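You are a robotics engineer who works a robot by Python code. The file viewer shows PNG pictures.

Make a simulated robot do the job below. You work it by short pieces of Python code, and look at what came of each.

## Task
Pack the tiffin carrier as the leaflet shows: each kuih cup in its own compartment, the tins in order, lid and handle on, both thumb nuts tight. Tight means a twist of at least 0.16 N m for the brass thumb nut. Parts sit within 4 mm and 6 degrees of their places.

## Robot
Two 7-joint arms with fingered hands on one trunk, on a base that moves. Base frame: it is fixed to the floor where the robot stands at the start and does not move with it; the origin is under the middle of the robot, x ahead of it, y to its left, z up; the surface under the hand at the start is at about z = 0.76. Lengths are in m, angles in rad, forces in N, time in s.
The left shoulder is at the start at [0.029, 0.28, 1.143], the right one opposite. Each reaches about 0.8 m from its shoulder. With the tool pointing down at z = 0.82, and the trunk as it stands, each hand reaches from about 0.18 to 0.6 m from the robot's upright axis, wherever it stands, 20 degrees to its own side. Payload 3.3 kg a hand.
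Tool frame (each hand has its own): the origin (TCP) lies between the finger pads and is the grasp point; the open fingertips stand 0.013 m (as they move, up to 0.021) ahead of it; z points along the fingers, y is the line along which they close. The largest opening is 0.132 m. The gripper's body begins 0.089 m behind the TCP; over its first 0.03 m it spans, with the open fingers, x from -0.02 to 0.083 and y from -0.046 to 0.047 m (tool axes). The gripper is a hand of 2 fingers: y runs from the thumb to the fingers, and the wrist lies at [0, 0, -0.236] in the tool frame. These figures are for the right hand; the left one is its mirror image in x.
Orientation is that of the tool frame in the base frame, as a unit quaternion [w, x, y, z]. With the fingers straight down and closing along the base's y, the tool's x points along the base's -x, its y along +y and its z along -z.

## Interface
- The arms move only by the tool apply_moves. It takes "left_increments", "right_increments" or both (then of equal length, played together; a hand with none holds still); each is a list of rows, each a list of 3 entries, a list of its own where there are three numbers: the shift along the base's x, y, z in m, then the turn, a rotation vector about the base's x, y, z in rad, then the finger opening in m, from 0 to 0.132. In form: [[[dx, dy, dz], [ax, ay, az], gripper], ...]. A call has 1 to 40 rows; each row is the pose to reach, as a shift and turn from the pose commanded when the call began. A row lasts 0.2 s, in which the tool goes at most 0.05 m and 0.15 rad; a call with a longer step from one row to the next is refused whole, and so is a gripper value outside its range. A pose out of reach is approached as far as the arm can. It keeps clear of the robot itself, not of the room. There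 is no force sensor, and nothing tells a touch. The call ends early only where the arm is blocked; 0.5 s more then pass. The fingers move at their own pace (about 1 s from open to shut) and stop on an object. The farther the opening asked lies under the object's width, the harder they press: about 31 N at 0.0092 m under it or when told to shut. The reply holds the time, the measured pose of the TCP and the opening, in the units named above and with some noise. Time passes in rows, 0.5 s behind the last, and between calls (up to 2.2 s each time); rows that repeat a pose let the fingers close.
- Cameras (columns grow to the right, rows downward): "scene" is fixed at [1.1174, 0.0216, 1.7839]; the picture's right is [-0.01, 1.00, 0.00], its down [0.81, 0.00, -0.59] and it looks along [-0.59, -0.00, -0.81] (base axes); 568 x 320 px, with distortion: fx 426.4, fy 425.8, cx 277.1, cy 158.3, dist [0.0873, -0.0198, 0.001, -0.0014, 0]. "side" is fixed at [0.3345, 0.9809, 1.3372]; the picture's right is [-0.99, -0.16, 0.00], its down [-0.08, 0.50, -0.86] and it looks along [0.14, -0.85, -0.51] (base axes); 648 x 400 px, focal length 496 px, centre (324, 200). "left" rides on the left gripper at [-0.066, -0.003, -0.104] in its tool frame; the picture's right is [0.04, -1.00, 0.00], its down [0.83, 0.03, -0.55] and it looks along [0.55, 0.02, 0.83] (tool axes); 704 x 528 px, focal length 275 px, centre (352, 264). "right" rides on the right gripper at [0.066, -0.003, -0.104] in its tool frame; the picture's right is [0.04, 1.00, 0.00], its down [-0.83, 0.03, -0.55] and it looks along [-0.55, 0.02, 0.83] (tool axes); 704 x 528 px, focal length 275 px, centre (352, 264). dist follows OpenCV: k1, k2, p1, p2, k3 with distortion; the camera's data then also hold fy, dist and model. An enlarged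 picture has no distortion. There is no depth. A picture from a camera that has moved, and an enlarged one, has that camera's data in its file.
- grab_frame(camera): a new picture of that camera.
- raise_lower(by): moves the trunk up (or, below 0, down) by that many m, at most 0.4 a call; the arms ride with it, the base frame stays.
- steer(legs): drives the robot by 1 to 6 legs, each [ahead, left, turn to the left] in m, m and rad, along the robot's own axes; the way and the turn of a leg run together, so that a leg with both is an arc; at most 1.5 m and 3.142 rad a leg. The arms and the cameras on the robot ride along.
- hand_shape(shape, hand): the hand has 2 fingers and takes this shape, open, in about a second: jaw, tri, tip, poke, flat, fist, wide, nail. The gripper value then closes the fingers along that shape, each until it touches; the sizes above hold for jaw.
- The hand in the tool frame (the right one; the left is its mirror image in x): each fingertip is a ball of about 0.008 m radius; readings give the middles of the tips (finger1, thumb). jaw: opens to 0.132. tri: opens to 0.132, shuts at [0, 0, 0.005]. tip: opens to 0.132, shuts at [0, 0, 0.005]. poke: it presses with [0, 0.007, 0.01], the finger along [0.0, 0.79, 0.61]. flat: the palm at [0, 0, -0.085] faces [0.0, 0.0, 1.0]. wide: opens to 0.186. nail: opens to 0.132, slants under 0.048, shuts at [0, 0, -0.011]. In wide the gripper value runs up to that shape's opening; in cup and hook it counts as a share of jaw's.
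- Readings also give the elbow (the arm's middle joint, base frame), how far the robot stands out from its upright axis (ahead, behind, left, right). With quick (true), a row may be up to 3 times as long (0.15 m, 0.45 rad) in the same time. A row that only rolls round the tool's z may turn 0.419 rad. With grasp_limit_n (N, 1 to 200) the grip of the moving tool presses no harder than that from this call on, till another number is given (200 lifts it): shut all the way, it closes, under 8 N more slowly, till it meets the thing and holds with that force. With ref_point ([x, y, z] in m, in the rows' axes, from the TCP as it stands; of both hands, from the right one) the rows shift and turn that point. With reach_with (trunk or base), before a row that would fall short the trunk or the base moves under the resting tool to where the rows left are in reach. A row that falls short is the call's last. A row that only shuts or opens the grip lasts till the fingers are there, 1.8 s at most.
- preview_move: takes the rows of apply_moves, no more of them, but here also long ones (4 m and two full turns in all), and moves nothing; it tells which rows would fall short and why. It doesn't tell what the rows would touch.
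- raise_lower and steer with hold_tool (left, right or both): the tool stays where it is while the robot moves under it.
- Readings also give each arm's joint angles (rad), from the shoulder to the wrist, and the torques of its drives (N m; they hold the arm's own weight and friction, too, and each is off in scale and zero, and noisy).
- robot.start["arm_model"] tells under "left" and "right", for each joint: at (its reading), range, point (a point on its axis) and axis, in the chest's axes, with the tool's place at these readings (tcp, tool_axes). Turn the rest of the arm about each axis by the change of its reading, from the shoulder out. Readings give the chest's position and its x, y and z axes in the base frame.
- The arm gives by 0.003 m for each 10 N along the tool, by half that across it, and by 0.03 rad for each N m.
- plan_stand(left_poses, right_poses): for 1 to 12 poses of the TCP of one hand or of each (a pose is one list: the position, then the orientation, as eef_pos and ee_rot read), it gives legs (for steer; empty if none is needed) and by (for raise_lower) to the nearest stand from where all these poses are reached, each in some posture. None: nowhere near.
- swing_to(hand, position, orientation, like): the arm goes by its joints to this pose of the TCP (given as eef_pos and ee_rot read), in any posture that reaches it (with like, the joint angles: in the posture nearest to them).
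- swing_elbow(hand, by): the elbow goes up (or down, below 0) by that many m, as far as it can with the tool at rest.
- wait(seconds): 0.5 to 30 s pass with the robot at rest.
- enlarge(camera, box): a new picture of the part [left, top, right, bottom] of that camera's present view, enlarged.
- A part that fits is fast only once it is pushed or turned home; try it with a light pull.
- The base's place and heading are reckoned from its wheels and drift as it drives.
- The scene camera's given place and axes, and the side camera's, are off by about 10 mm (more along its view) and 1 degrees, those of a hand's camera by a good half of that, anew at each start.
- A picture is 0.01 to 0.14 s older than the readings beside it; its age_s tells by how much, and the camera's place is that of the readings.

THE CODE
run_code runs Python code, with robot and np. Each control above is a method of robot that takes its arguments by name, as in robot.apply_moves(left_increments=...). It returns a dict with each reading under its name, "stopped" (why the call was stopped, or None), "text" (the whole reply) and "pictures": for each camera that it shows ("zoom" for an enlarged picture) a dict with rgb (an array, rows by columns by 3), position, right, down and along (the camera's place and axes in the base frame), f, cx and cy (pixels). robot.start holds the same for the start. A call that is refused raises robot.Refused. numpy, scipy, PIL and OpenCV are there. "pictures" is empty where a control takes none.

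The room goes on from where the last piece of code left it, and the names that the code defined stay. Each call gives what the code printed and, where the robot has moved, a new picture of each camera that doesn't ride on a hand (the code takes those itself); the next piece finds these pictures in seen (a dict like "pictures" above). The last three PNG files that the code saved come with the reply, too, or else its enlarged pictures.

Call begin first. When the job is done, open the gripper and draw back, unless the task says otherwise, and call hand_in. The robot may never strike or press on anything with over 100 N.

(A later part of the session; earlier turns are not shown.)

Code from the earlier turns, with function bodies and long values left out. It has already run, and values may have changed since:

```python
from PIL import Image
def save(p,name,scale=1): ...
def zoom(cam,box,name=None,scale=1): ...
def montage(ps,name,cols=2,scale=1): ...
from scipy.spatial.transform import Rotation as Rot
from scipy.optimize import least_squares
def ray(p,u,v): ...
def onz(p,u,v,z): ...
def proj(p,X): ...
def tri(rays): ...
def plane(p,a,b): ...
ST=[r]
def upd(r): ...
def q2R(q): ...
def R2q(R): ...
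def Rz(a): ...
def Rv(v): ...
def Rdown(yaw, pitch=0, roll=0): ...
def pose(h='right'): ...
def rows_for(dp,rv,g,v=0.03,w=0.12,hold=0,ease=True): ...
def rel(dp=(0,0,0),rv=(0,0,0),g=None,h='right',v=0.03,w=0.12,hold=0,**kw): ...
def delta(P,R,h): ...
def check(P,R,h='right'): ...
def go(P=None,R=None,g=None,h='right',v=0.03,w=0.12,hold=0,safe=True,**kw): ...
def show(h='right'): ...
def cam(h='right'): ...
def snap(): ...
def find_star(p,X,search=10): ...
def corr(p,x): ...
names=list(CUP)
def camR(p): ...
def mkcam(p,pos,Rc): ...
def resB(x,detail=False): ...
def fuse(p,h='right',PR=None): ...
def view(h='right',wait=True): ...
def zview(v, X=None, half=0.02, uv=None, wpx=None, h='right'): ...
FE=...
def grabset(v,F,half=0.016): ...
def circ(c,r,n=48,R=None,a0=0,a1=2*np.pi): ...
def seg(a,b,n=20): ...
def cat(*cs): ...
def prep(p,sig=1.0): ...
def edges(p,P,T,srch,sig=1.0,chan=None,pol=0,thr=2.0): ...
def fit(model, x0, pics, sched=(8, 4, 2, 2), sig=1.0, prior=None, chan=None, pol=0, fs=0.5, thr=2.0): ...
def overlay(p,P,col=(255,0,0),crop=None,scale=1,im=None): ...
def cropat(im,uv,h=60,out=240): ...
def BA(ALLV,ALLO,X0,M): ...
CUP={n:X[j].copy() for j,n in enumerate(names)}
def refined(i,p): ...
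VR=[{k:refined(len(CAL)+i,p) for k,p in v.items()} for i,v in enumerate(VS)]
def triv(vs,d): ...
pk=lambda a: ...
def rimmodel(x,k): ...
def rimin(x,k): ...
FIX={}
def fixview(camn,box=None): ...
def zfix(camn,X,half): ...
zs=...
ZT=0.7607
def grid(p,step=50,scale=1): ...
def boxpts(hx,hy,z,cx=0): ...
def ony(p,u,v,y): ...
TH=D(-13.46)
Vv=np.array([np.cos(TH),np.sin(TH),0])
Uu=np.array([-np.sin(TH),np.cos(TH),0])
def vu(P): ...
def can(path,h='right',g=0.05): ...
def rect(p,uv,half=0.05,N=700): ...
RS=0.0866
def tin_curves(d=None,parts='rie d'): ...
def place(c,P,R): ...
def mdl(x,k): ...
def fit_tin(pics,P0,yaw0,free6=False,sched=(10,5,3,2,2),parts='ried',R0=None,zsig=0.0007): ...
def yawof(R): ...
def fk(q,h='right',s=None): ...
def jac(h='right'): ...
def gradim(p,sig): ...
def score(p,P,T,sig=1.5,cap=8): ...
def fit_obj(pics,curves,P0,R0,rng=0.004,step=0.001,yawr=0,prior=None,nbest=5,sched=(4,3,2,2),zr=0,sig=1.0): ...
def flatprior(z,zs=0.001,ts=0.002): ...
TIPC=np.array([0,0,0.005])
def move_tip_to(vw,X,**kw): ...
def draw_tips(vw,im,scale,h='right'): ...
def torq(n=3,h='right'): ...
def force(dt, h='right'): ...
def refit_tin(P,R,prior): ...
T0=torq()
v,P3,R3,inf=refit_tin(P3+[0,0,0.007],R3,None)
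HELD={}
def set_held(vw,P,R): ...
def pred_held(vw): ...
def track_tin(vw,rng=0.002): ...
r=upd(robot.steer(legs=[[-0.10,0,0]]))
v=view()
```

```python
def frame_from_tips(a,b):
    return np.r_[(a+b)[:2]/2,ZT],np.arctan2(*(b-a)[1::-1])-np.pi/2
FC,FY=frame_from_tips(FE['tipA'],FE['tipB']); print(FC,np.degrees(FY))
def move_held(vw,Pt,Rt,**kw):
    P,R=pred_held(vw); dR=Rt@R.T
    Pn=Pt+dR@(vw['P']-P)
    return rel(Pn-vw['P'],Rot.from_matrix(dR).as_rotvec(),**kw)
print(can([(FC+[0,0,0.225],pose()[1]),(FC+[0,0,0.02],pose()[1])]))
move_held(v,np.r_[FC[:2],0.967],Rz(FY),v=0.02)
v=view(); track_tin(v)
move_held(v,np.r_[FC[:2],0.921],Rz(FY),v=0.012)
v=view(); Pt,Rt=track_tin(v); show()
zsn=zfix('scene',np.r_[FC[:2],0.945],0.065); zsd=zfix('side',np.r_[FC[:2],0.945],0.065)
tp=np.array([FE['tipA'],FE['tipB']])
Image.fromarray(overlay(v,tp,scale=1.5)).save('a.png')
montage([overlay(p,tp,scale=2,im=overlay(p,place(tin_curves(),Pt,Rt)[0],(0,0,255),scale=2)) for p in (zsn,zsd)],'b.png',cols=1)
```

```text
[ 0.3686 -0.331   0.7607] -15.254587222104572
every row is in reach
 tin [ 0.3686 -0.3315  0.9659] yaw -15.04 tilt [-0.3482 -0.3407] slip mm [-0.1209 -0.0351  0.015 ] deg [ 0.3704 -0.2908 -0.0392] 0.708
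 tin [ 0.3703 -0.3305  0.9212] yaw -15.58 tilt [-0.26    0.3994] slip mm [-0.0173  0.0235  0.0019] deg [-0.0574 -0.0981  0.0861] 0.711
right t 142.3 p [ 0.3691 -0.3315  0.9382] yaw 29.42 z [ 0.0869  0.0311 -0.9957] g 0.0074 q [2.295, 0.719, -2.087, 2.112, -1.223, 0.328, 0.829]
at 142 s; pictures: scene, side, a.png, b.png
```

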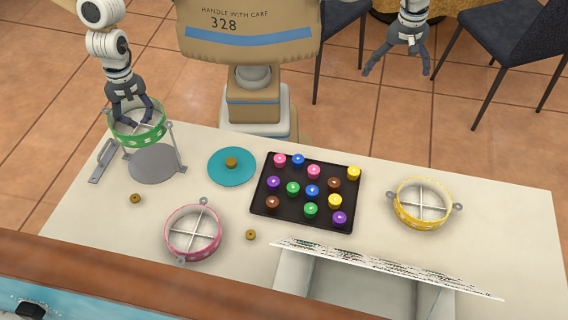

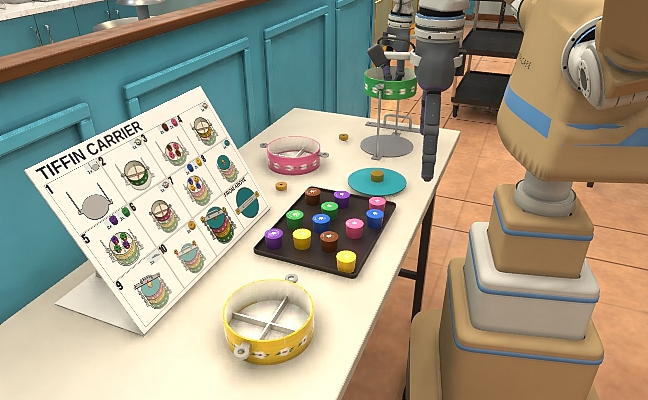

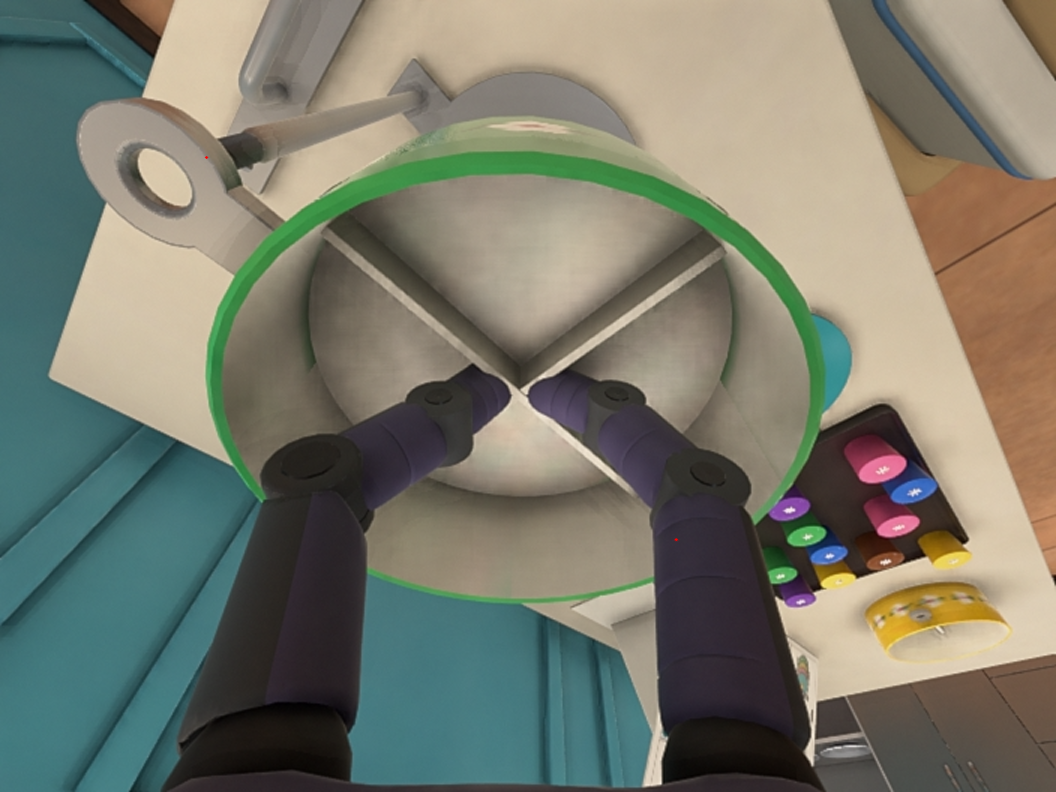

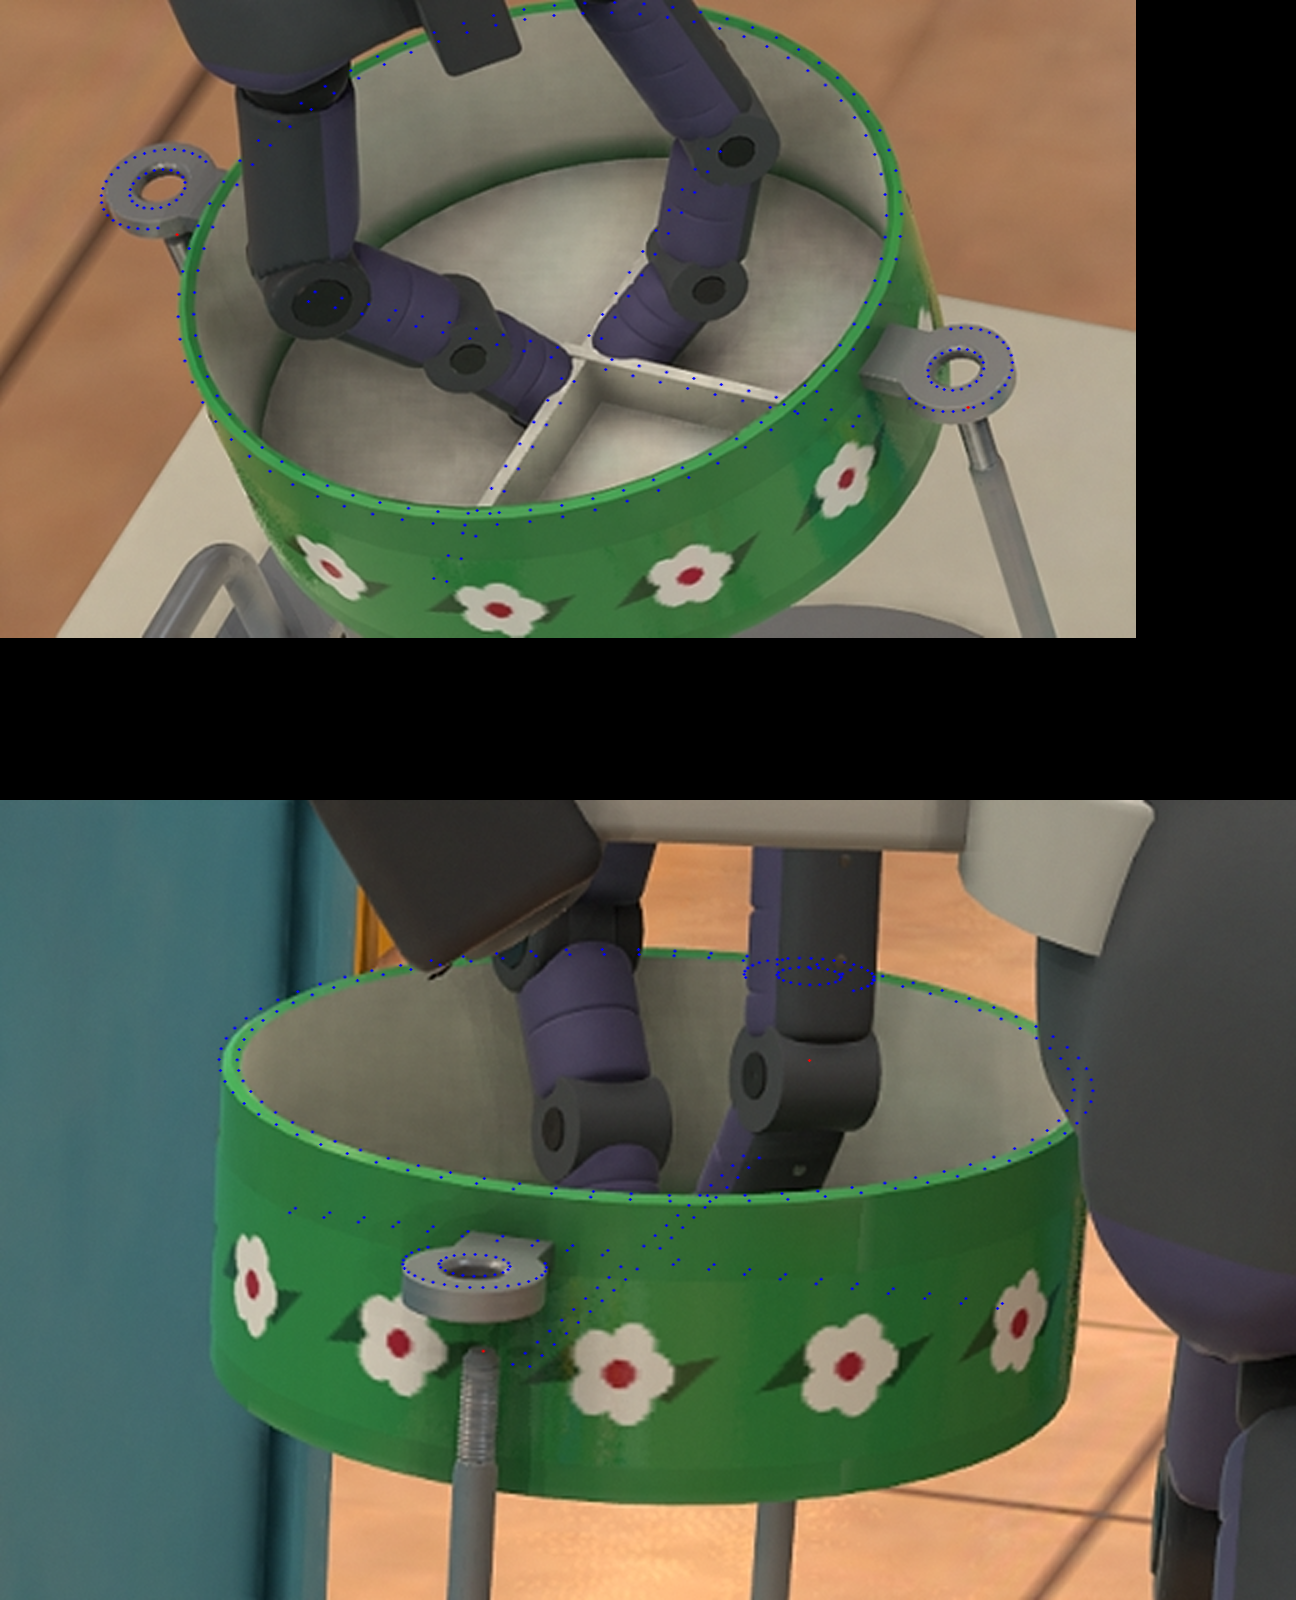

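```python
FR=dict(rp=0.0715,zp=0.004,tw=0.012,tl=0.0986,rr=0.0035,zs=0.168,zt=0.1863)
def sil(base,axis,r,z0,z1,campos,n=16):
    d=campos-base; d=d-axis*(d@axis); L=np.linalg.norm(d); d/=L; t=np.cross(axis,d); c=r/L; s=np.sqrt(1-c*c)
    return cat(*[seg(base+r*(c*d+sg*s*t)+axis*z0,base+r*(c*d+sg*s*t)+axis*z1,n) for sg in (1,-1)])
def frame_curves(campos_local,d=None,parts='prt',zlow=0.02):
    d=d or FR;cs=[]
    if 'p' in parts:
        cs+= [circ([0,0,d['zp']],d['rp'],30,a0=-1.35,a1=1.4),circ([0,0,d['zp']],d['rp'],30,a0=np.pi-1.35,a1=np.pi+1.4)]
        for s in (1,-1):
            cs+=[seg([-d['tw']+0.002,s*d['tl'],d['zp']],[d['tw']-0.002,s*d['tl'],d['zp']],6)]+[seg([t*d['tw'],s*0.075,d['zp']],[t*d['tw'],s*(d['tl']-0.002),d['zp']],6) for t in (1,-1)]
    for s in (1,-1):
        b=np.array([0,s*RS,0])
        if 'r' in parts: cs.append(sil(b,np.array([0,0,1.]),d['rr'],zlow,d['zs']-0.003,campos_local,20))
        if 't' in parts: cs.append(circ([0,s*RS,d['zt']],0.002,10))
    return cat(*cs)
fk_=['rp','zp','tw','tl','rr']
pics=[vv[k] for vv in VR for k in ['baseA','baseB','tipA','tipB','full'] if k in vv]
def fm(x,k):
    d=dict(FR);d.update(zip(fk_,x)); return place(frame_curves(Rz(FY).T@(pics[k]['position']-FC),d),FC,Rz(FY))
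x,inf=fit(fm,[FR[k] for k in fk_],pics,sched=(10,5,3,2));print(x,inf);FR.update(zip(fk_,x))
montage([overlay(pics[k],fm(x,k)[0]) for k in (0,1,2,3)],'a.png')
# side picture: shoulder and ear heights at rod B
def onrod(p,u,v_,X):
    return tri([(X,np.array([0,0,1.])),ray(p,u,v_)])[0]
for nm,uv in {'tip':(482,1351),'shoulder':(476,1462)}.items(): print(nm,onrod(zsd,uv[0]/2,(uv[1]-800)/2,FE['tipB']))
```

```text
[0.0745 0.0039 0.0118 0.0985 0.0034] {'n': 3185, 'med': 0.3949298759816695, 'inl': 0.843956043956044, 'tot': 8428}
tip [ 0.3915 -0.2475  0.9471]
shoulder [ 0.3915 -0.2475  0.9295]
at 142 s; pictures: a.png
```

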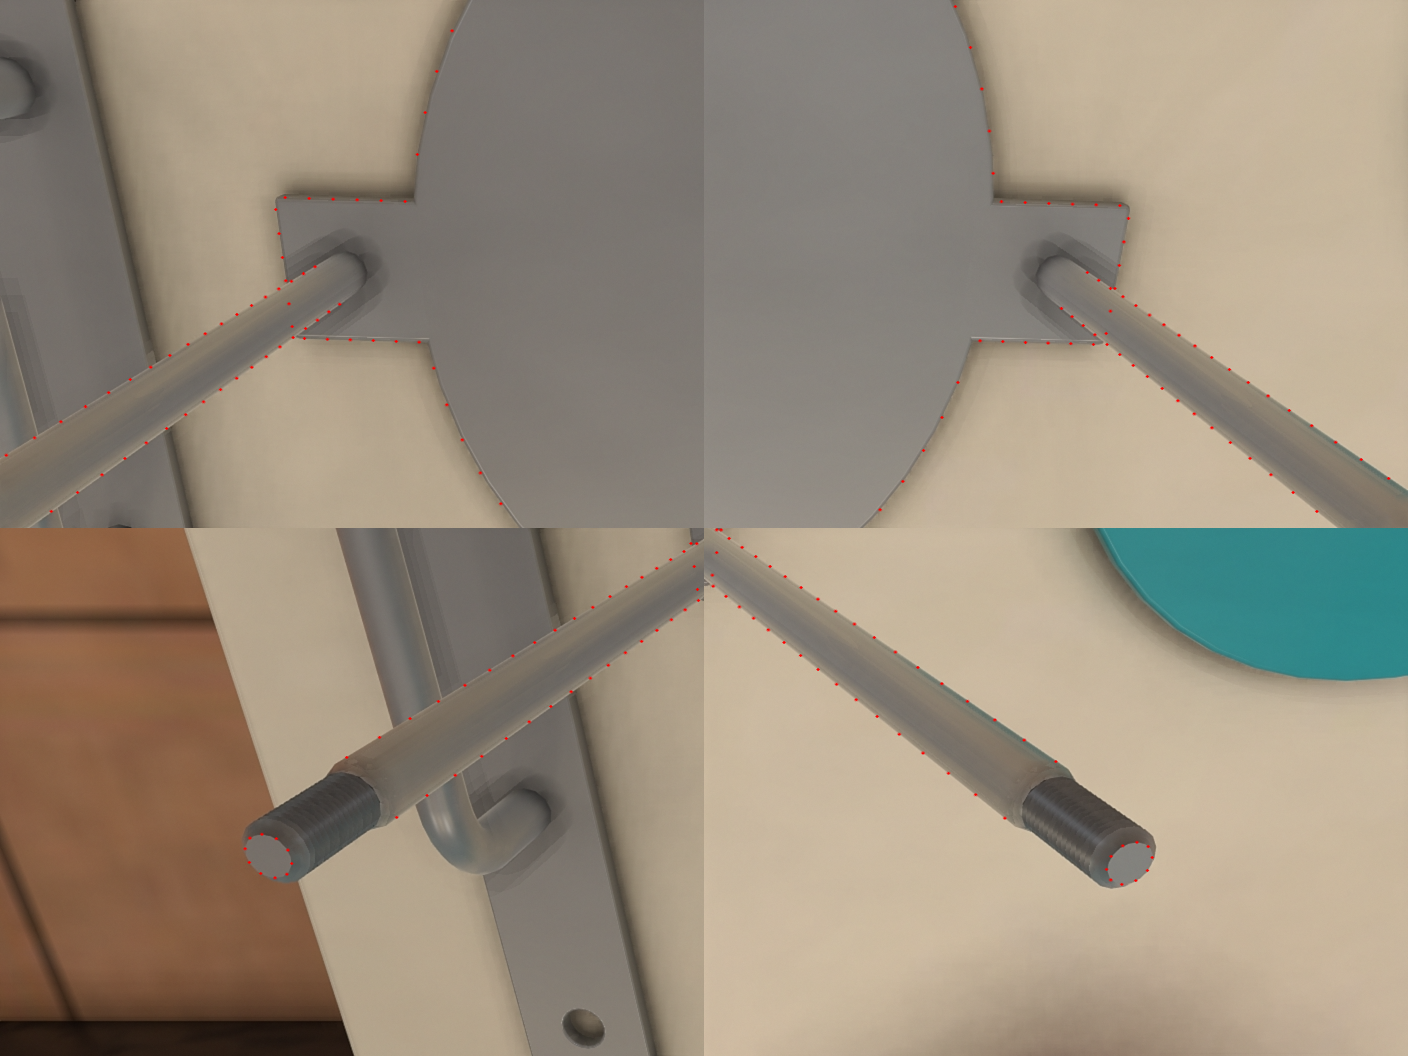

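```python
for c in ['scene','side']:
    pf=corr(zs[c][1],FIX[c]); pst=corr(zs[c][0],FIX[c])
    so=[(CUP[n],o[0]+0.5) for n in names for o in [find_star(pst,CUP[n],4)] if o is not None]
    x=FIX[c].copy()
    for s in (3,2,2):
        pf=corr(zs[c][1],x); Pm,Tm=place(frame_curves(Rz(FY).T@(pf['position']-FC)),FC,Rz(FY)); e,n,ok=edges(pf,Pm,Tm,s)
        def rs(x): return np.r_[((proj(corr(zs[c][1],x),Pm)-e)*n).sum(1)[ok],2*np.concatenate([proj(corr(zs[c][0],x),X_)[0]-uv for X_,uv in so])]
        x=least_squares(rs,x,loss='cauchy',f_scale=0.5,x_scale=0.001).x
    print(c,FIX[c],x,np.median(np.abs(rs(x))),len(so)); FIX[c]=x
FW=dict(C=FC.copy(),Y=FY)   # frame in the fixed cameras' world
def fit_frame(pics,C,Y,rng=0.002,yawr=0,parts='prt',zlow=0.02,sched=(3,2,2),zs=0.0007,step=0.001):
    cs=[frame_curves(Rz(Y).T@(p['position']-C),None,parts,zlow) for p in pics]
    P,R,inf=fit_obj(pics,lambda k:cs[k],C,Rz(Y),rng=rng,step=step,yawr=yawr,prior=flatprior(ZT,zs,0.001),sched=sched)
    return P,R,inf
def eyes(P,R,C,Rf,z=0.0375):
    return np.array([(Rf.T@(P+R@np.array([0,s*RS,z])-C))-[0,s*RS,0] for s in (-1,1)])*1000
def fixed_check(Pt,Rt,curves=None,zeye=0.0375,name=None,rng=0.003):
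    curves=curves or tin_curves()
    zc=min(max(Pt[2]+0.02,0.80),0.92)
    ps=[zfix('scene',np.r_[FW['C'][:2],zc],0.085),zfix('side',np.r_[FW['C'][:2],zc],0.085)]
    C,Rf,i1=fit_frame(ps,FW['C'],FW['Y'])
    P,R,i2=fit_obj(ps,curves,Pt,Rt,rng=rng,sched=(3,2,2))
    print(' fixed: frame',C,'%.2f'%np.degrees(yawof(Rf)),i1['score'],'| obj',P,'%.2f'%np.degrees(yawof(R)),np.degrees(R[:2,2]),i2['score'],'eyes mm',eyes(P,R,C,Rf,zeye).ravel().round(1))
    if name: montage([overlay(p,place(frame_curves(Rf.T@(p['position']-C)),C,Rf)[0],scale=1.4,im=overlay(p,place(curves,P,R)[0],(0,0,255),scale=1.4)) for p in ps],name,cols=2)
    return P,R,C,Rf
P,R,C,Rf=fixed_check(Pt,Rt,name='a.png')
C2,Rf2,inf=fit_frame([v],FC,FY,rng=0.003);print(C2,np.degrees(yawof(Rf2)),inf,eyes(Pt,Rt,C2,Rf2))
Image.fromarray(overlay(v,place(frame_curves(Rf2.T@(v['position']-C2)),C2,Rf2)[0],scale=1.5)).save('b.png')
```

```text
scene [ 0.0091 -0.0006  0.0078  0.0141  0.0014  0.0017] [ 0.0121  0.0032  0.0087  0.0171 -0.0011  0.0019] 0.20763334654626095 12
side [-0.0049 -0.0046  0.0104  0.0045  0.0026  0.0049] [-0.0033 -0.0042  0.0097  0.0048  0.0011  0.0063] 0.26031888985864254 12
 fixed: frame [ 0.3686 -0.331   0.7608] -15.27 0.295 | obj [ 0.3696 -0.3305  0.9212] -15.78 [-0.1395  0.6462] 0.606 eyes mm [ -0.1   1.1 198.8   1.4   1.1 197. ]
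[ 0.3683 -0.3306  0.7622] -14.963355635051263 {'n': 138, 'med': 0.5046595418532143, 'inl': 0.8260869565217391, 'tot': 196, 'score': 0.425} [[  0.7779   0.7689 196.9922]
 [  2.6409   0.7563 196.0474]]
at 142 s; pictures: a.png, b.png
```

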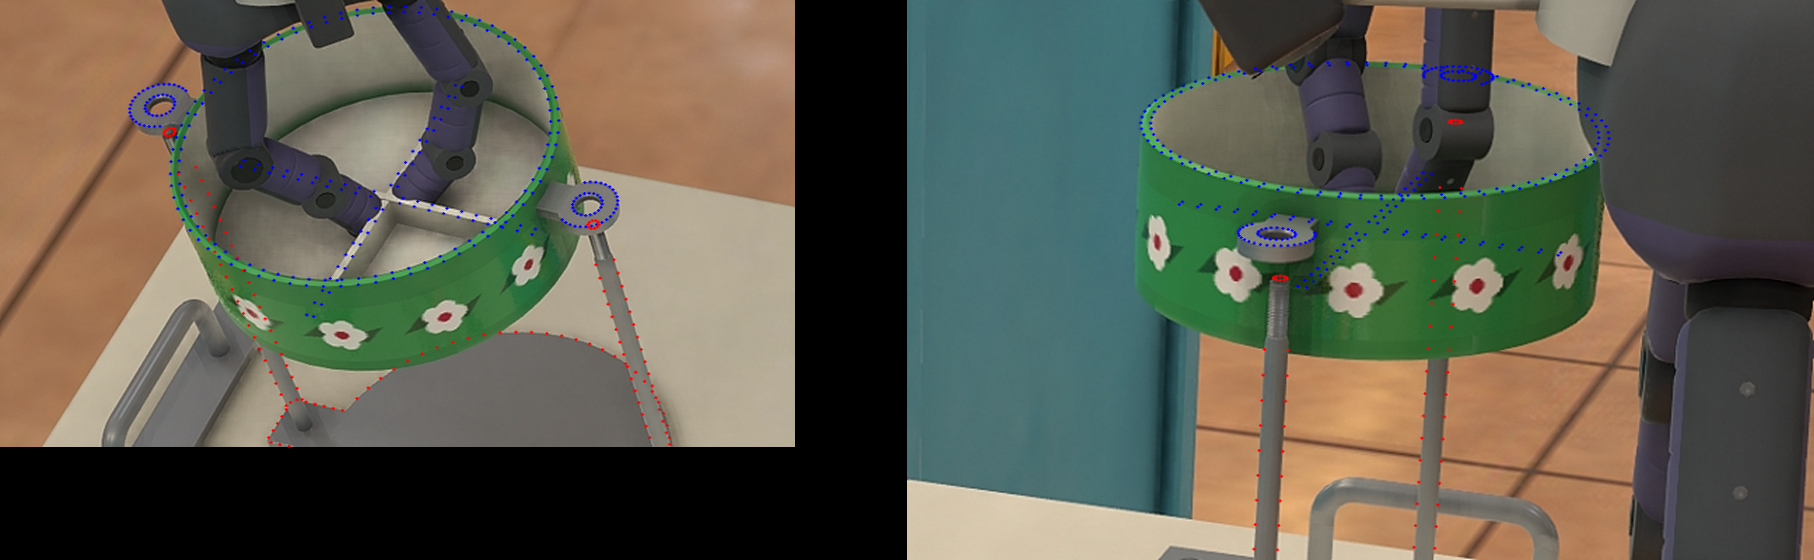

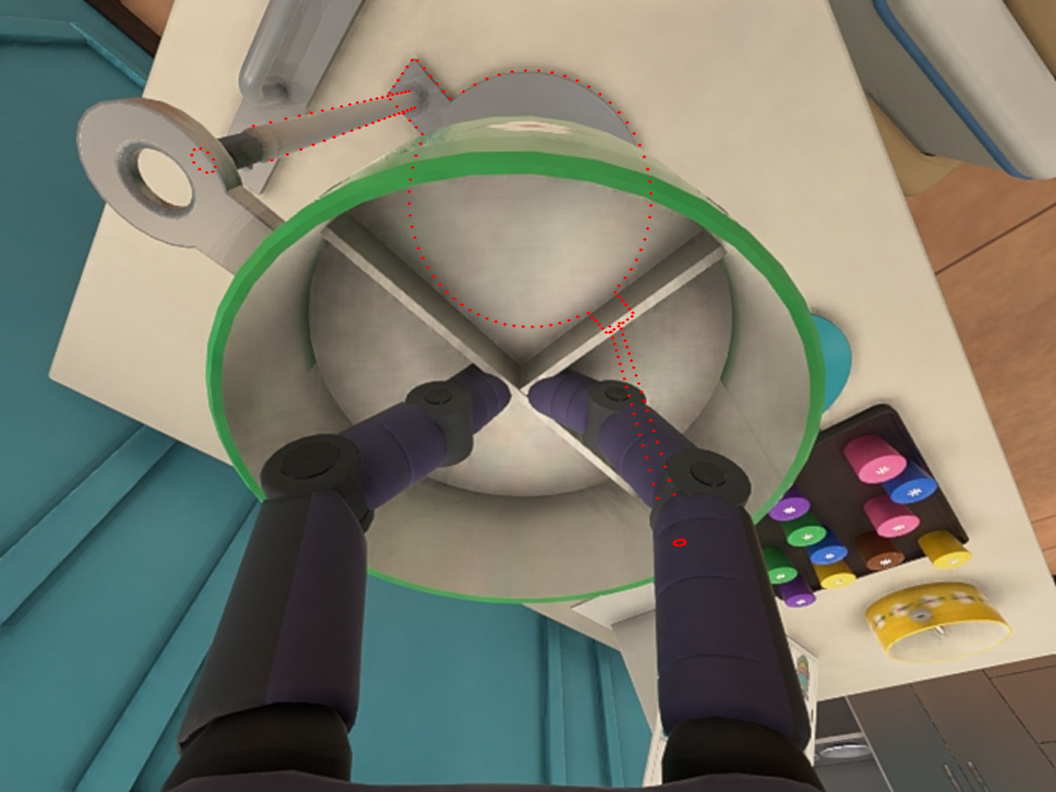

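```python
def servo(P,R,Pt,Rt,gain=1.0,rgain=0.7,**kw):
    tcp=P-pose()[1]@HELD['t']
    rv=Rot.from_matrix(Rt@R.T).as_rotvec()*rgain; dR=Rv(rv)
    d=(Pt-P)*np.array([gain,gain,1.0])
    return rel(P+d+dR@(tcp-P)-tcp,rv,**kw)
Fc=Rz(FW['Y'])
T0=torq()
for zt in [0.916,0.914,0.909,0.903,0.896,0.888]:
    servo(P,R,np.r_[FW['C'][:2],zt],Fc,gain=0.8,v=0.003)
    T=torq(2); F=force(T-T0); print(zt,'F',F)
    P,R,C,Rf=fixed_check(np.r_[FW['C'][:2],zt],Fc,name='a.png')
    if np.abs(eyes(P,R,C,Rf)[:,:2]).max()>2.0 or F[2]>2.5 or abs(P[2]-zt)>0.002: print('halt');break
v=view();track_tin(v);save(v,'b.png')
```

```text
0.916 F [-0.0068  0.0233 -0.2679]
 fixed: frame [ 0.3686 -0.3309  0.7607] -15.31 0.293 | obj [ 0.3689 -0.332   0.9167] -15.36 [-0.0457  0.0976] 0.603 eyes mm [  0.6  -0.9 193.6   0.7  -0.9 193.3]
0.914 F [ 0.005  -0.0359  0.0961]
 fixed: frame [ 0.3686 -0.331   0.7608] -15.24 0.28 | obj [ 0.3689 -0.3316  0.9133] -15.35 [-0.1176  0.1449] 0.61 eyes mm [  0.2  -0.4 190.2   0.6  -0.4 189.8]
0.909 F [ 0.0203 -0.1055 -0.202 ]
 fixed: frame [ 0.3686 -0.3309  0.7608] -15.26 0.29 | obj [ 0.3674 -0.3304  0.91  ] -15.35 [-0.0328 -0.4096] 0.618 eyes mm [ -1.4  -0.1 186.1  -1.1  -0.1 187.3]
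0.903 F [ 0.0391 -0.0345 -0.3568]
 fixed: frame [ 0.3686 -0.3308  0.7614] -15.26 0.273 | obj [ 0.3691 -0.3312  0.9031] -15.35 [0.0075 0.1857] 0.62 eyes mm [  0.4   0.1 179.7   0.6   0.1 178.8]
0.896 F [ 0.1409 -0.0673 -0.5521]
 fixed: frame [ 0.3687 -0.3308  0.7608] -15.39 0.279 | obj [ 0.3676 -0.3314  0.8956] -15.33 [0.0008 0.1755] 0.607 eyes mm [ -0.5  -0.7 172.6  -0.7  -0.7 172. ]
0.888 F [ 0.1119 -0.4021 -0.6767]
 fixed: frame [ 0.3686 -0.331   0.7608] -15.24 0.272 | obj [ 0.3683 -0.3298  0.8881] -15.05 [ 0.0334 -0.376 ] 0.606 eyes mm [ -0.2   0.8 164.2  -0.8   0.8 165.3]
 tin [ 0.3688 -0.3283  0.8871] yaw -14.82 tilt [-0.0289 -0.5544] slip mm [-0.0081 -0.0197  0.0275] deg [ 0.1711 -0.0869 -0.1542] 0.68
at 156 s; pictures: scene, side, a.png, b.png
```

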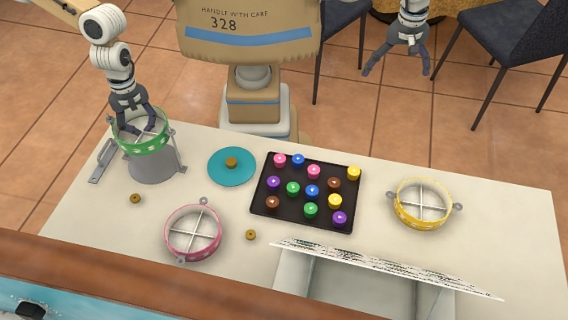

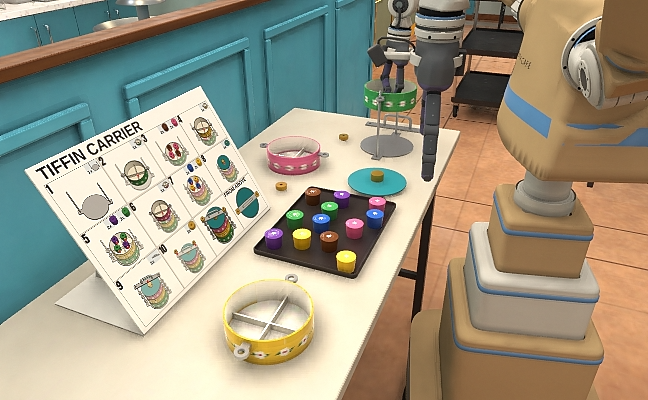

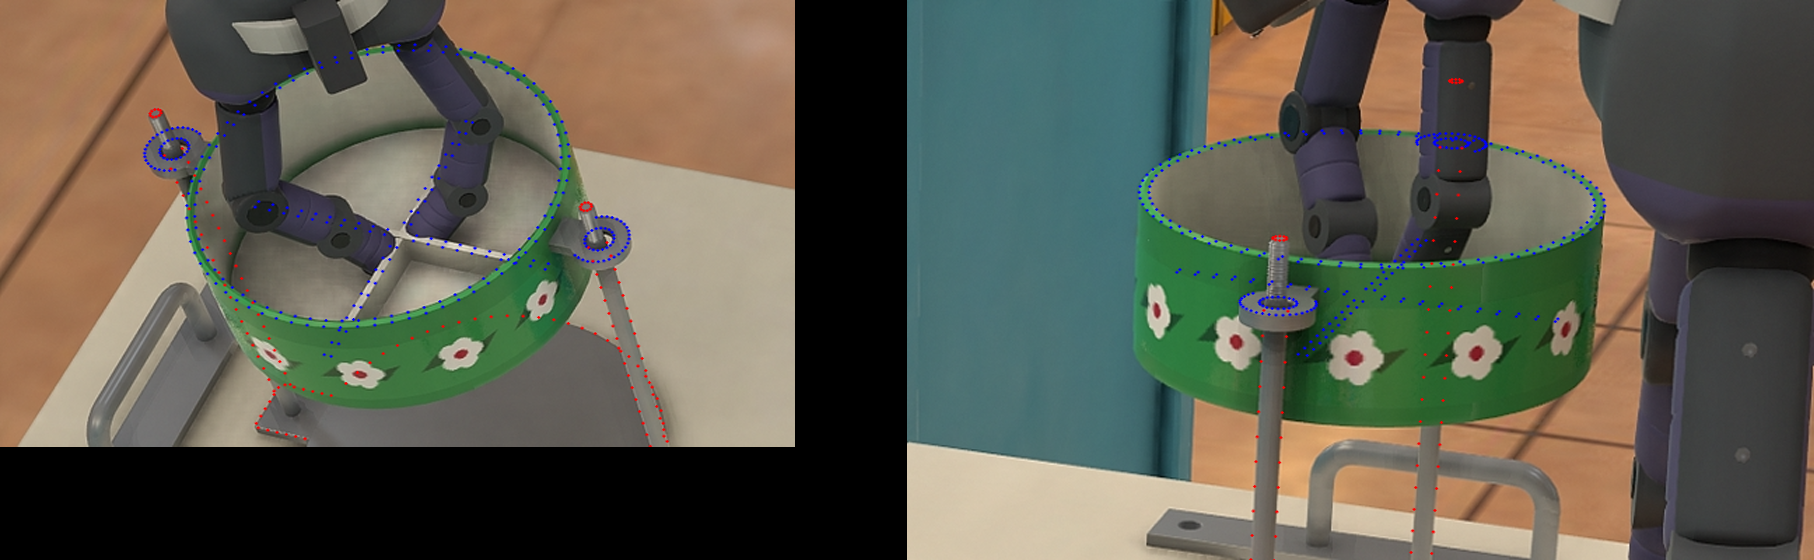

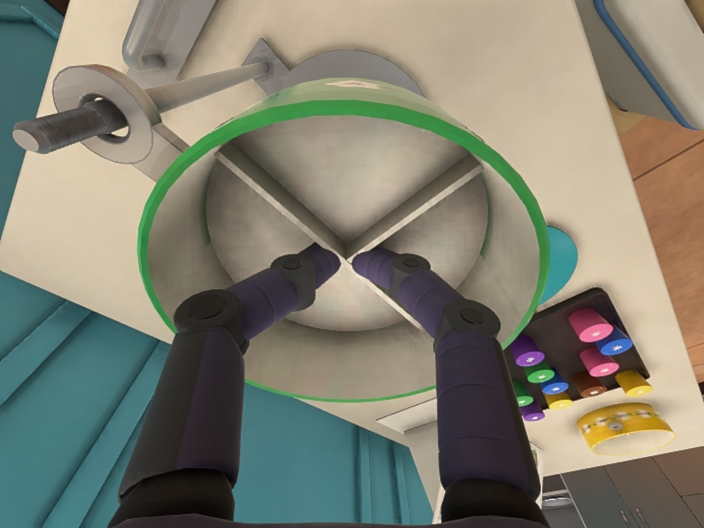

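```python
def slide(P,R,zs,curves=None,zeye=0.0375,gain=0.35):
    T0=torq(2)
    for zt in zs:
        servo(P,R,np.r_[FW['C'][:2],zt],Fc,gain=gain,rgain=0.3,v=0.005)
        T=torq(2); F=force(T-T0); T0=T; print('%.4f'%zt,'dF',F.round(2),end='')
        P,R,C,Rf=fixed_check(np.r_[FW['C'][:2],zt],Fc,curves,zeye,name='a.png')
        if np.abs(eyes(P,R,C,Rf,zeye)[:,:2]).max()>2.2 or F[2]>2.5 or abs(P[2]-zt)>0.0025 or np.linalg.norm(C[:2]-FW['C'][:2])>0.0015: print('halt');break
    return P,R
P,R=slide(P,R,[0.873,0.858,0.843,0.828,0.813,0.798,0.783,0.769])
v=view();track_tin(v);save(v,'b.png')
```

```text
0.8730 dF [-0.01  0.4  -0.1 ] fixed: frame [ 0.3685 -0.331   0.761 ] -15.26 0.289 | obj [ 0.3682 -0.3306  0.8729] -14.98 [-0.249   0.1078] 0.588 eyes mm [ -0.2   0.3 149.5  -1.    0.3 149.3]
0.8580 dF [-0.05 -0.37 -0.79] fixed: frame [ 0.3685 -0.331   0.7609] -15.25 0.352 | obj [ 0.3696 -0.3304  0.8587] -15.08 [-0.376   0.1066] 0.584 eyes mm [  0.9   0.9 135.2   0.4   0.9 135.2]
0.8430 dF [0.25 0.46 0.05] fixed: frame [ 0.3685 -0.3311  0.7609] -15.28 0.381 | obj [ 0.3694 -0.3309  0.8425] -14.98 [-0.3165  0.1982] 0.572 eyes mm [  1.    0.5 119.3   0.1   0.5 119. ]
0.8280 dF [0.22 0.27 0.34] fixed: frame [ 0.3687 -0.3309  0.7609] -15.29 0.416 | obj [ 0.3678 -0.3317  0.8282] -15.27 [-0.1571  0.2992] 0.563 eyes mm [ -0.7  -0.8 105.2  -0.7  -0.8 104.4]
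0.8130 dF [ 0.71 -0.16 -0.37] fixed: frame [ 0.3686 -0.331   0.7607] -15.23 0.4 | obj [ 0.3671 -0.3314  0.8126] -15.26 [0.5629 0.364 ] 0.56 eyes mm [-1.1 -0.5 90.1 -1.  -0.5 88.6]
0.7980 dF [-0.72 -0.09 -0.26] fixed: frame [ 0.3686 -0.331   0.7611] -15.23 0.423 | obj [ 0.3687 -0.3316  0.7986] -15.46 [-0.3096  0.3632] 0.557 eyes mm [-0.4 -0.4 75.4  0.3 -0.4 74.6]
0.7830 dF [ 0.04  0.02 -0.28] fixed: frame [ 0.3687 -0.331   0.761 ] -15.21 0.478 | obj [ 0.3691 -0.3304  0.7841] -15.46 [-0.234  -0.1224] 0.564 eyes mm [-0.3  0.6 60.3  0.5  0.6 60.9]
0.7690 dF [ 0.12 -0.02 -0.43] fixed: frame [ 0.3686 -0.331   0.7606] -15.25 0.492 | obj [ 0.3685 -0.3313  0.7678] -14.96 [-0.1004 -0.0042] 0.579 eyes mm [ 0.3 -0.3 44.6 -0.5 -0.3 44.7]
 tin [ 0.3693 -0.3307  0.7661] yaw -14.85 tilt [-0.3023  0.0183] slip mm [0.0156 0.0152 0.0001] deg [-0.7053 -0.7551  0.0352] 0.678
at 176 s; pictures: scene, side, a.png, b.png
```

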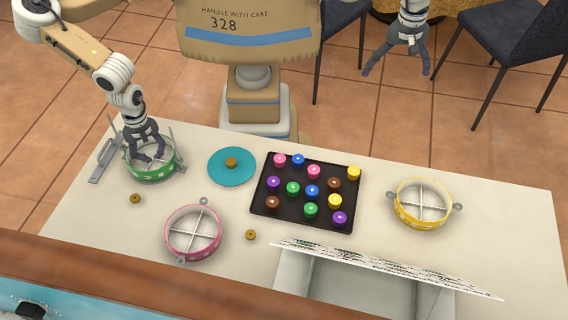

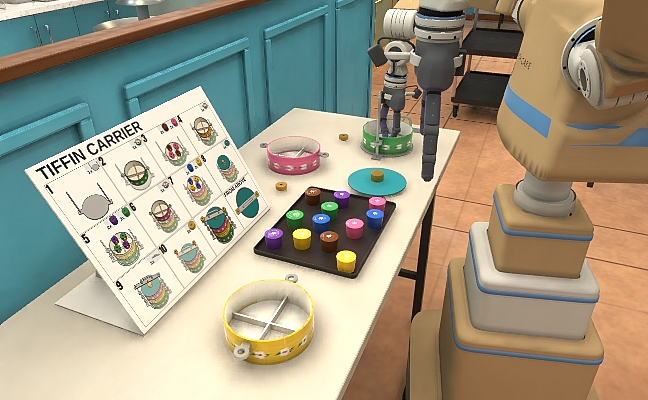

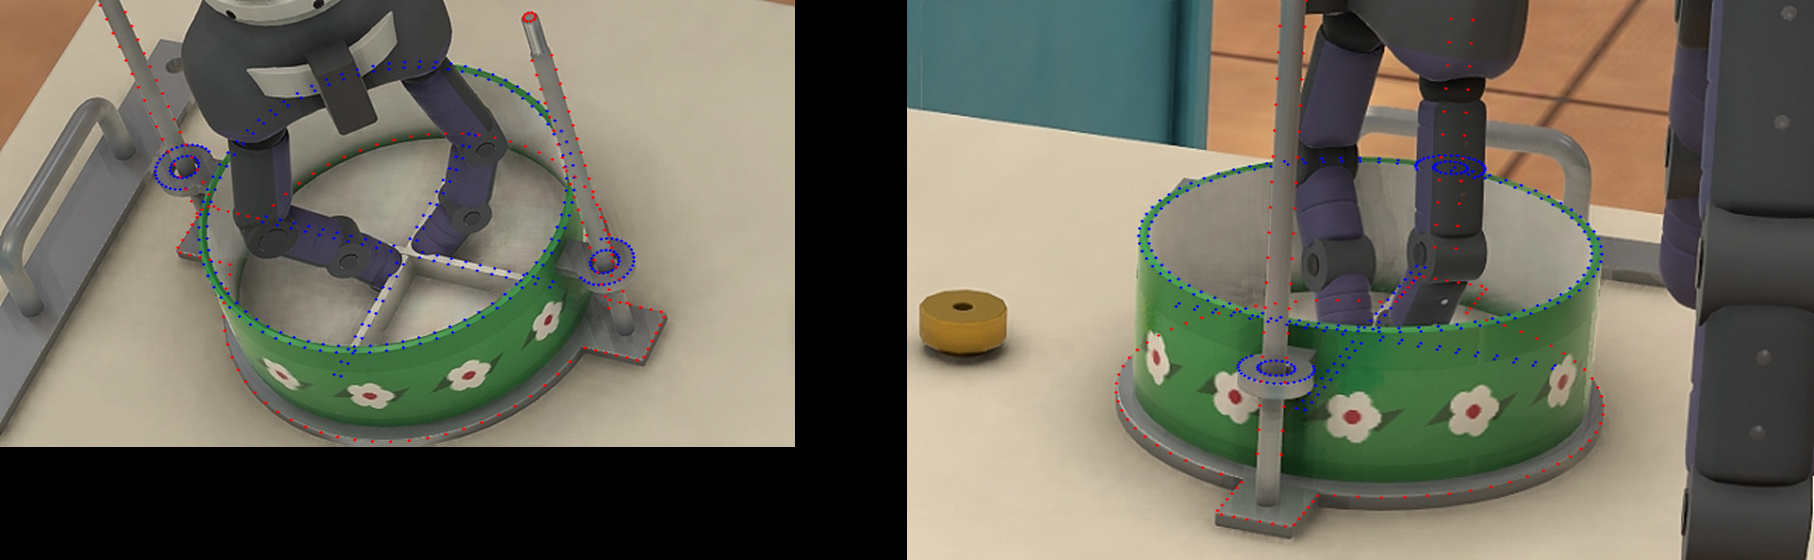

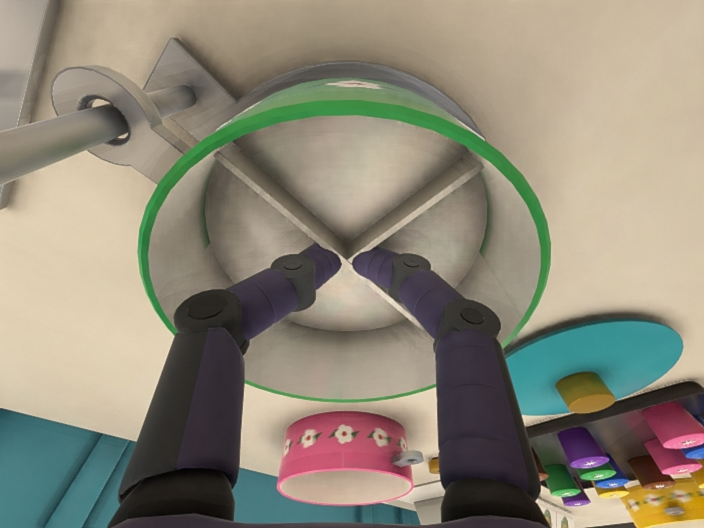

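```python
def touch_down(thr,maxd,step=0.001,h='right',verbose=True):
    T0=torq(2,h);d=0
    while d<maxd-1e-9:
        rel([0,0,-step],h=h);d+=step;F=force(torq(2,h)-T0,h)
        if verbose: print('  down %.4f z %.4f F'%(d,pose(h)[0][2]),F.round(2))
        if F[2]>thr: return True
    return False
ok=touch_down(1.8,0.006)
P,R,C,Rf=fixed_check(np.r_[FW['C'][:2],0.7647],Fc)
if ok:
    rel(g=0.024,hold=3); rel([0,0,0.03],v=0.01)
    P,R,C,Rf=fixed_check(np.r_[FW['C'][:2],0.7647],Fc)
    rel([0,0,0.18],v=0.025)
    P,R,C,Rf=fixed_check(np.r_[FW['C'][:2],0.7647],Fc,name='a.png'); show()
```

```text
down 0.0010 z 0.7831 F [ 0.08  0.4  -0.08]
  down 0.0020 z 0.7832 F [-0.04 -0.01  0.17]
  down 0.0030 z 0.7829 F [-0.17 -0.31  3.01]
 fixed: frame [ 0.3686 -0.331   0.7605] -15.22 0.496 | obj [ 0.3677 -0.3314  0.7662] -15.14 [0.0081 0.0082] 0.582 eyes mm [-0.6 -0.6 43.2 -0.8 -0.6 43.2]
 fixed: frame [ 0.3686 -0.3311  0.7604] -15.25 0.513 | obj [ 0.3686 -0.332   0.7662] -15.21 [ 0.0022 -0.0106] 0.578 eyes mm [ 0.3 -0.9 43.3  0.2 -0.9 43.3]
 fixed: frame [ 0.3685 -0.3311  0.7605] -15.28 0.562 | obj [ 0.3687 -0.332   0.7662] -15.21 [-0.0169 -0.0058] 0.76 eyes mm [ 0.5 -0.9 43.2  0.3 -0.9 43.2]
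right t 186.8 p [ 0.3693 -0.329   0.9925] yaw 30.43 z [ 0.0745  0.0534 -0.9958] g 0.024 q [2.433, 0.707, -2.072, 2.037, -1.279, 0.51, 0.75]
at 187 s; pictures: scene, side, a.png
```

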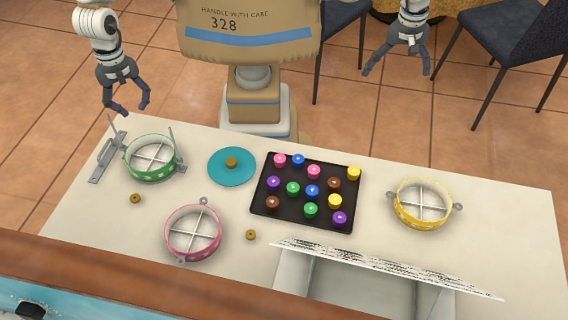

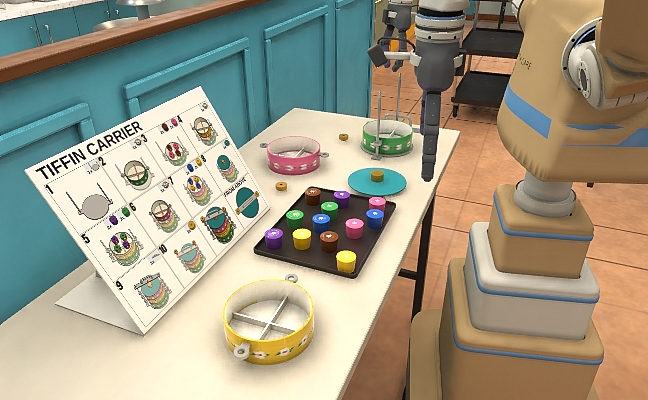

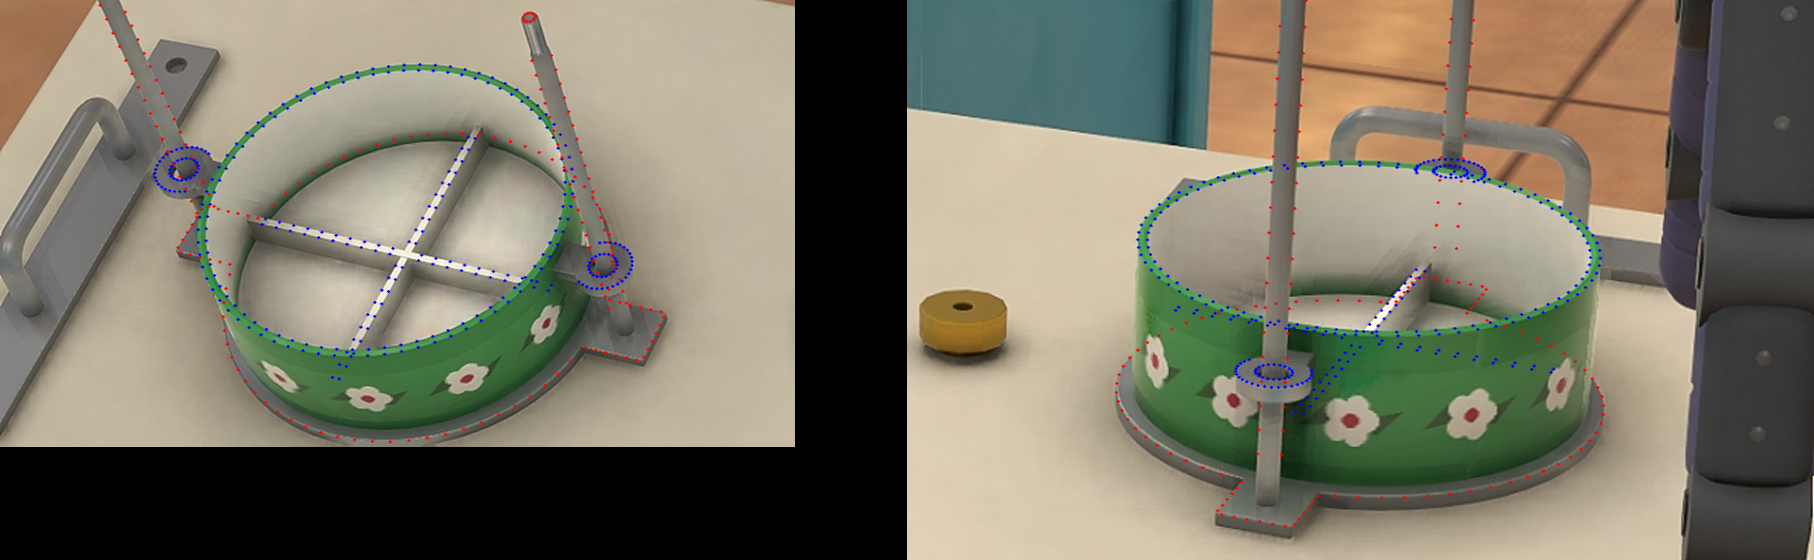

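```python
TINZ={'green':0.7662}
def base():
    b=ST[0]['robot x, y, heading'];return np.array([b[0],b[1],0.]),b[2]
b,hd=base()
for P in [[0.15,0.45,0.95],[0.10,0.50,0.85],[0.05,0.45,0.7],[0.02,0.36,0.42]]:
    print(P,check(b+P,Rdown(0),'left')[:220])
```

```text
[0.15, 0.45, 0.95] left hand would fall short: row 1, 2, 3, 4 (row 1: joint 1, 5 at its end (1 is at the shoulder); short by 0.018 m and 0.0 rad; the last pose is in reach with the trunk moved by -0.05 m; with reach_with the robot looks fo
[0.1, 0.5, 0.85] left hand would fall short: row 2, 3, 4, 5, 6, 7 (row 2: joint 1, 5 at its end (1 is at the shoulder); short by 0.044 m and 0.0 rad; another posture of the arm reaches the last pose; with reach_with the robot looks for a
[0.05, 0.45, 0.7] left hand would fall short: row 3, 4, 5, 6, 7, 8, 9 (row 3: joint 1, 3, 4, 5 at its end (1 is at the shoulder); short by 0.025 m and 0.0 rad; another posture of the arm reaches the last pose; with reach_with the robot lo
[0.02, 0.36, 0.42] left hand would fall short: row 4, 5, 6, 7, 8, 9, 10, 11, 12, 13, 14 (row 4: joint 3, 4 at its end (1 is at the shoulder); short by 0.05 m and 0.0 rad; another posture of the arm reaches the last pose; with reach_with th
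at 187 s; pictures: scene, side
```

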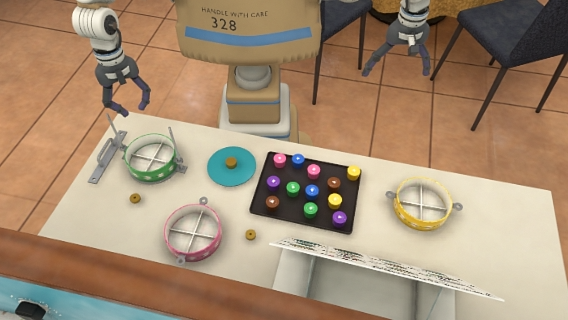

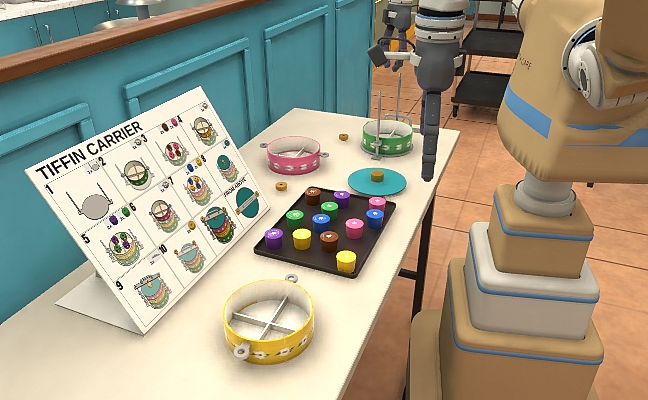

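```python
def drive_to(v_,u_,hd_):
    b,hd=base(); tgt=v_*Vv+u_*Uu; legs=[]
    dh=hd_-hd
    if abs(dh)>0.01: legs.append([0,0,float(dh)]); hd=hd_
    d=Rz(hd).T@(tgt-b); legs.append([float(d[0]),float(d[1]),0])
    r=upd(robot.steer(legs=legs)); b,hd=base(); print('base v,u',vu(b),'hd %.2f'%np.degrees(hd)); return r
r=upd(robot.raise_lower(by=0.12)); show()
r=upd(robot.steer(legs=[[0,0.2,0]]))
drive_to(0.085,0.33,TH); show(); show('left')
for n in names: print(n,vu(CUP[n]))
print(vu(FC))
```

```text
right t 188.8 p [ 0.3703 -0.3315  1.1112] yaw 30.43 z [ 0.0745  0.0534 -0.9958] g 0.0238 q [2.243, 0.74, -1.854, 1.99, -1.457, 0.456, 0.702]
base v,u [0.0848 0.3262] hd -12.95
right t 194.0 p [ 0.4542 -0.0552  1.1102] yaw 17.17 z [ 0.0859  0.0332 -0.9958] g 0.0238 q [2.244, 0.74, -1.854, 1.99, -1.459, 0.456, 0.7]
left t 194.0 p [0.5337 0.6023 1.173 ] yaw -13.10 z [-0.0022 -0.0018 -1.    ] g 0.1316 q [2.848, 0.829, -2.416, 2.04, -1.466, 0.752, -2.243]
brown1 [0.5008 0.1369]
purple1 [0.4362 0.1234]
pink1 [0.3545 0.122 ]
green1 [0.4427 0.1805]
blue1 [0.3434 0.1739]
green2 [0.4963 0.2397]
blue2 [0.44   0.2329]
pink2 [0.3704 0.2241]
purple2 [0.505  0.3184]
yellow2 [0.4533 0.2981]
brown2 [0.4005 0.2869]
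yellow1 [0.3476 0.3349]
[ 0.4355 -0.2361]
at 194 s; pictures: scene, side
```

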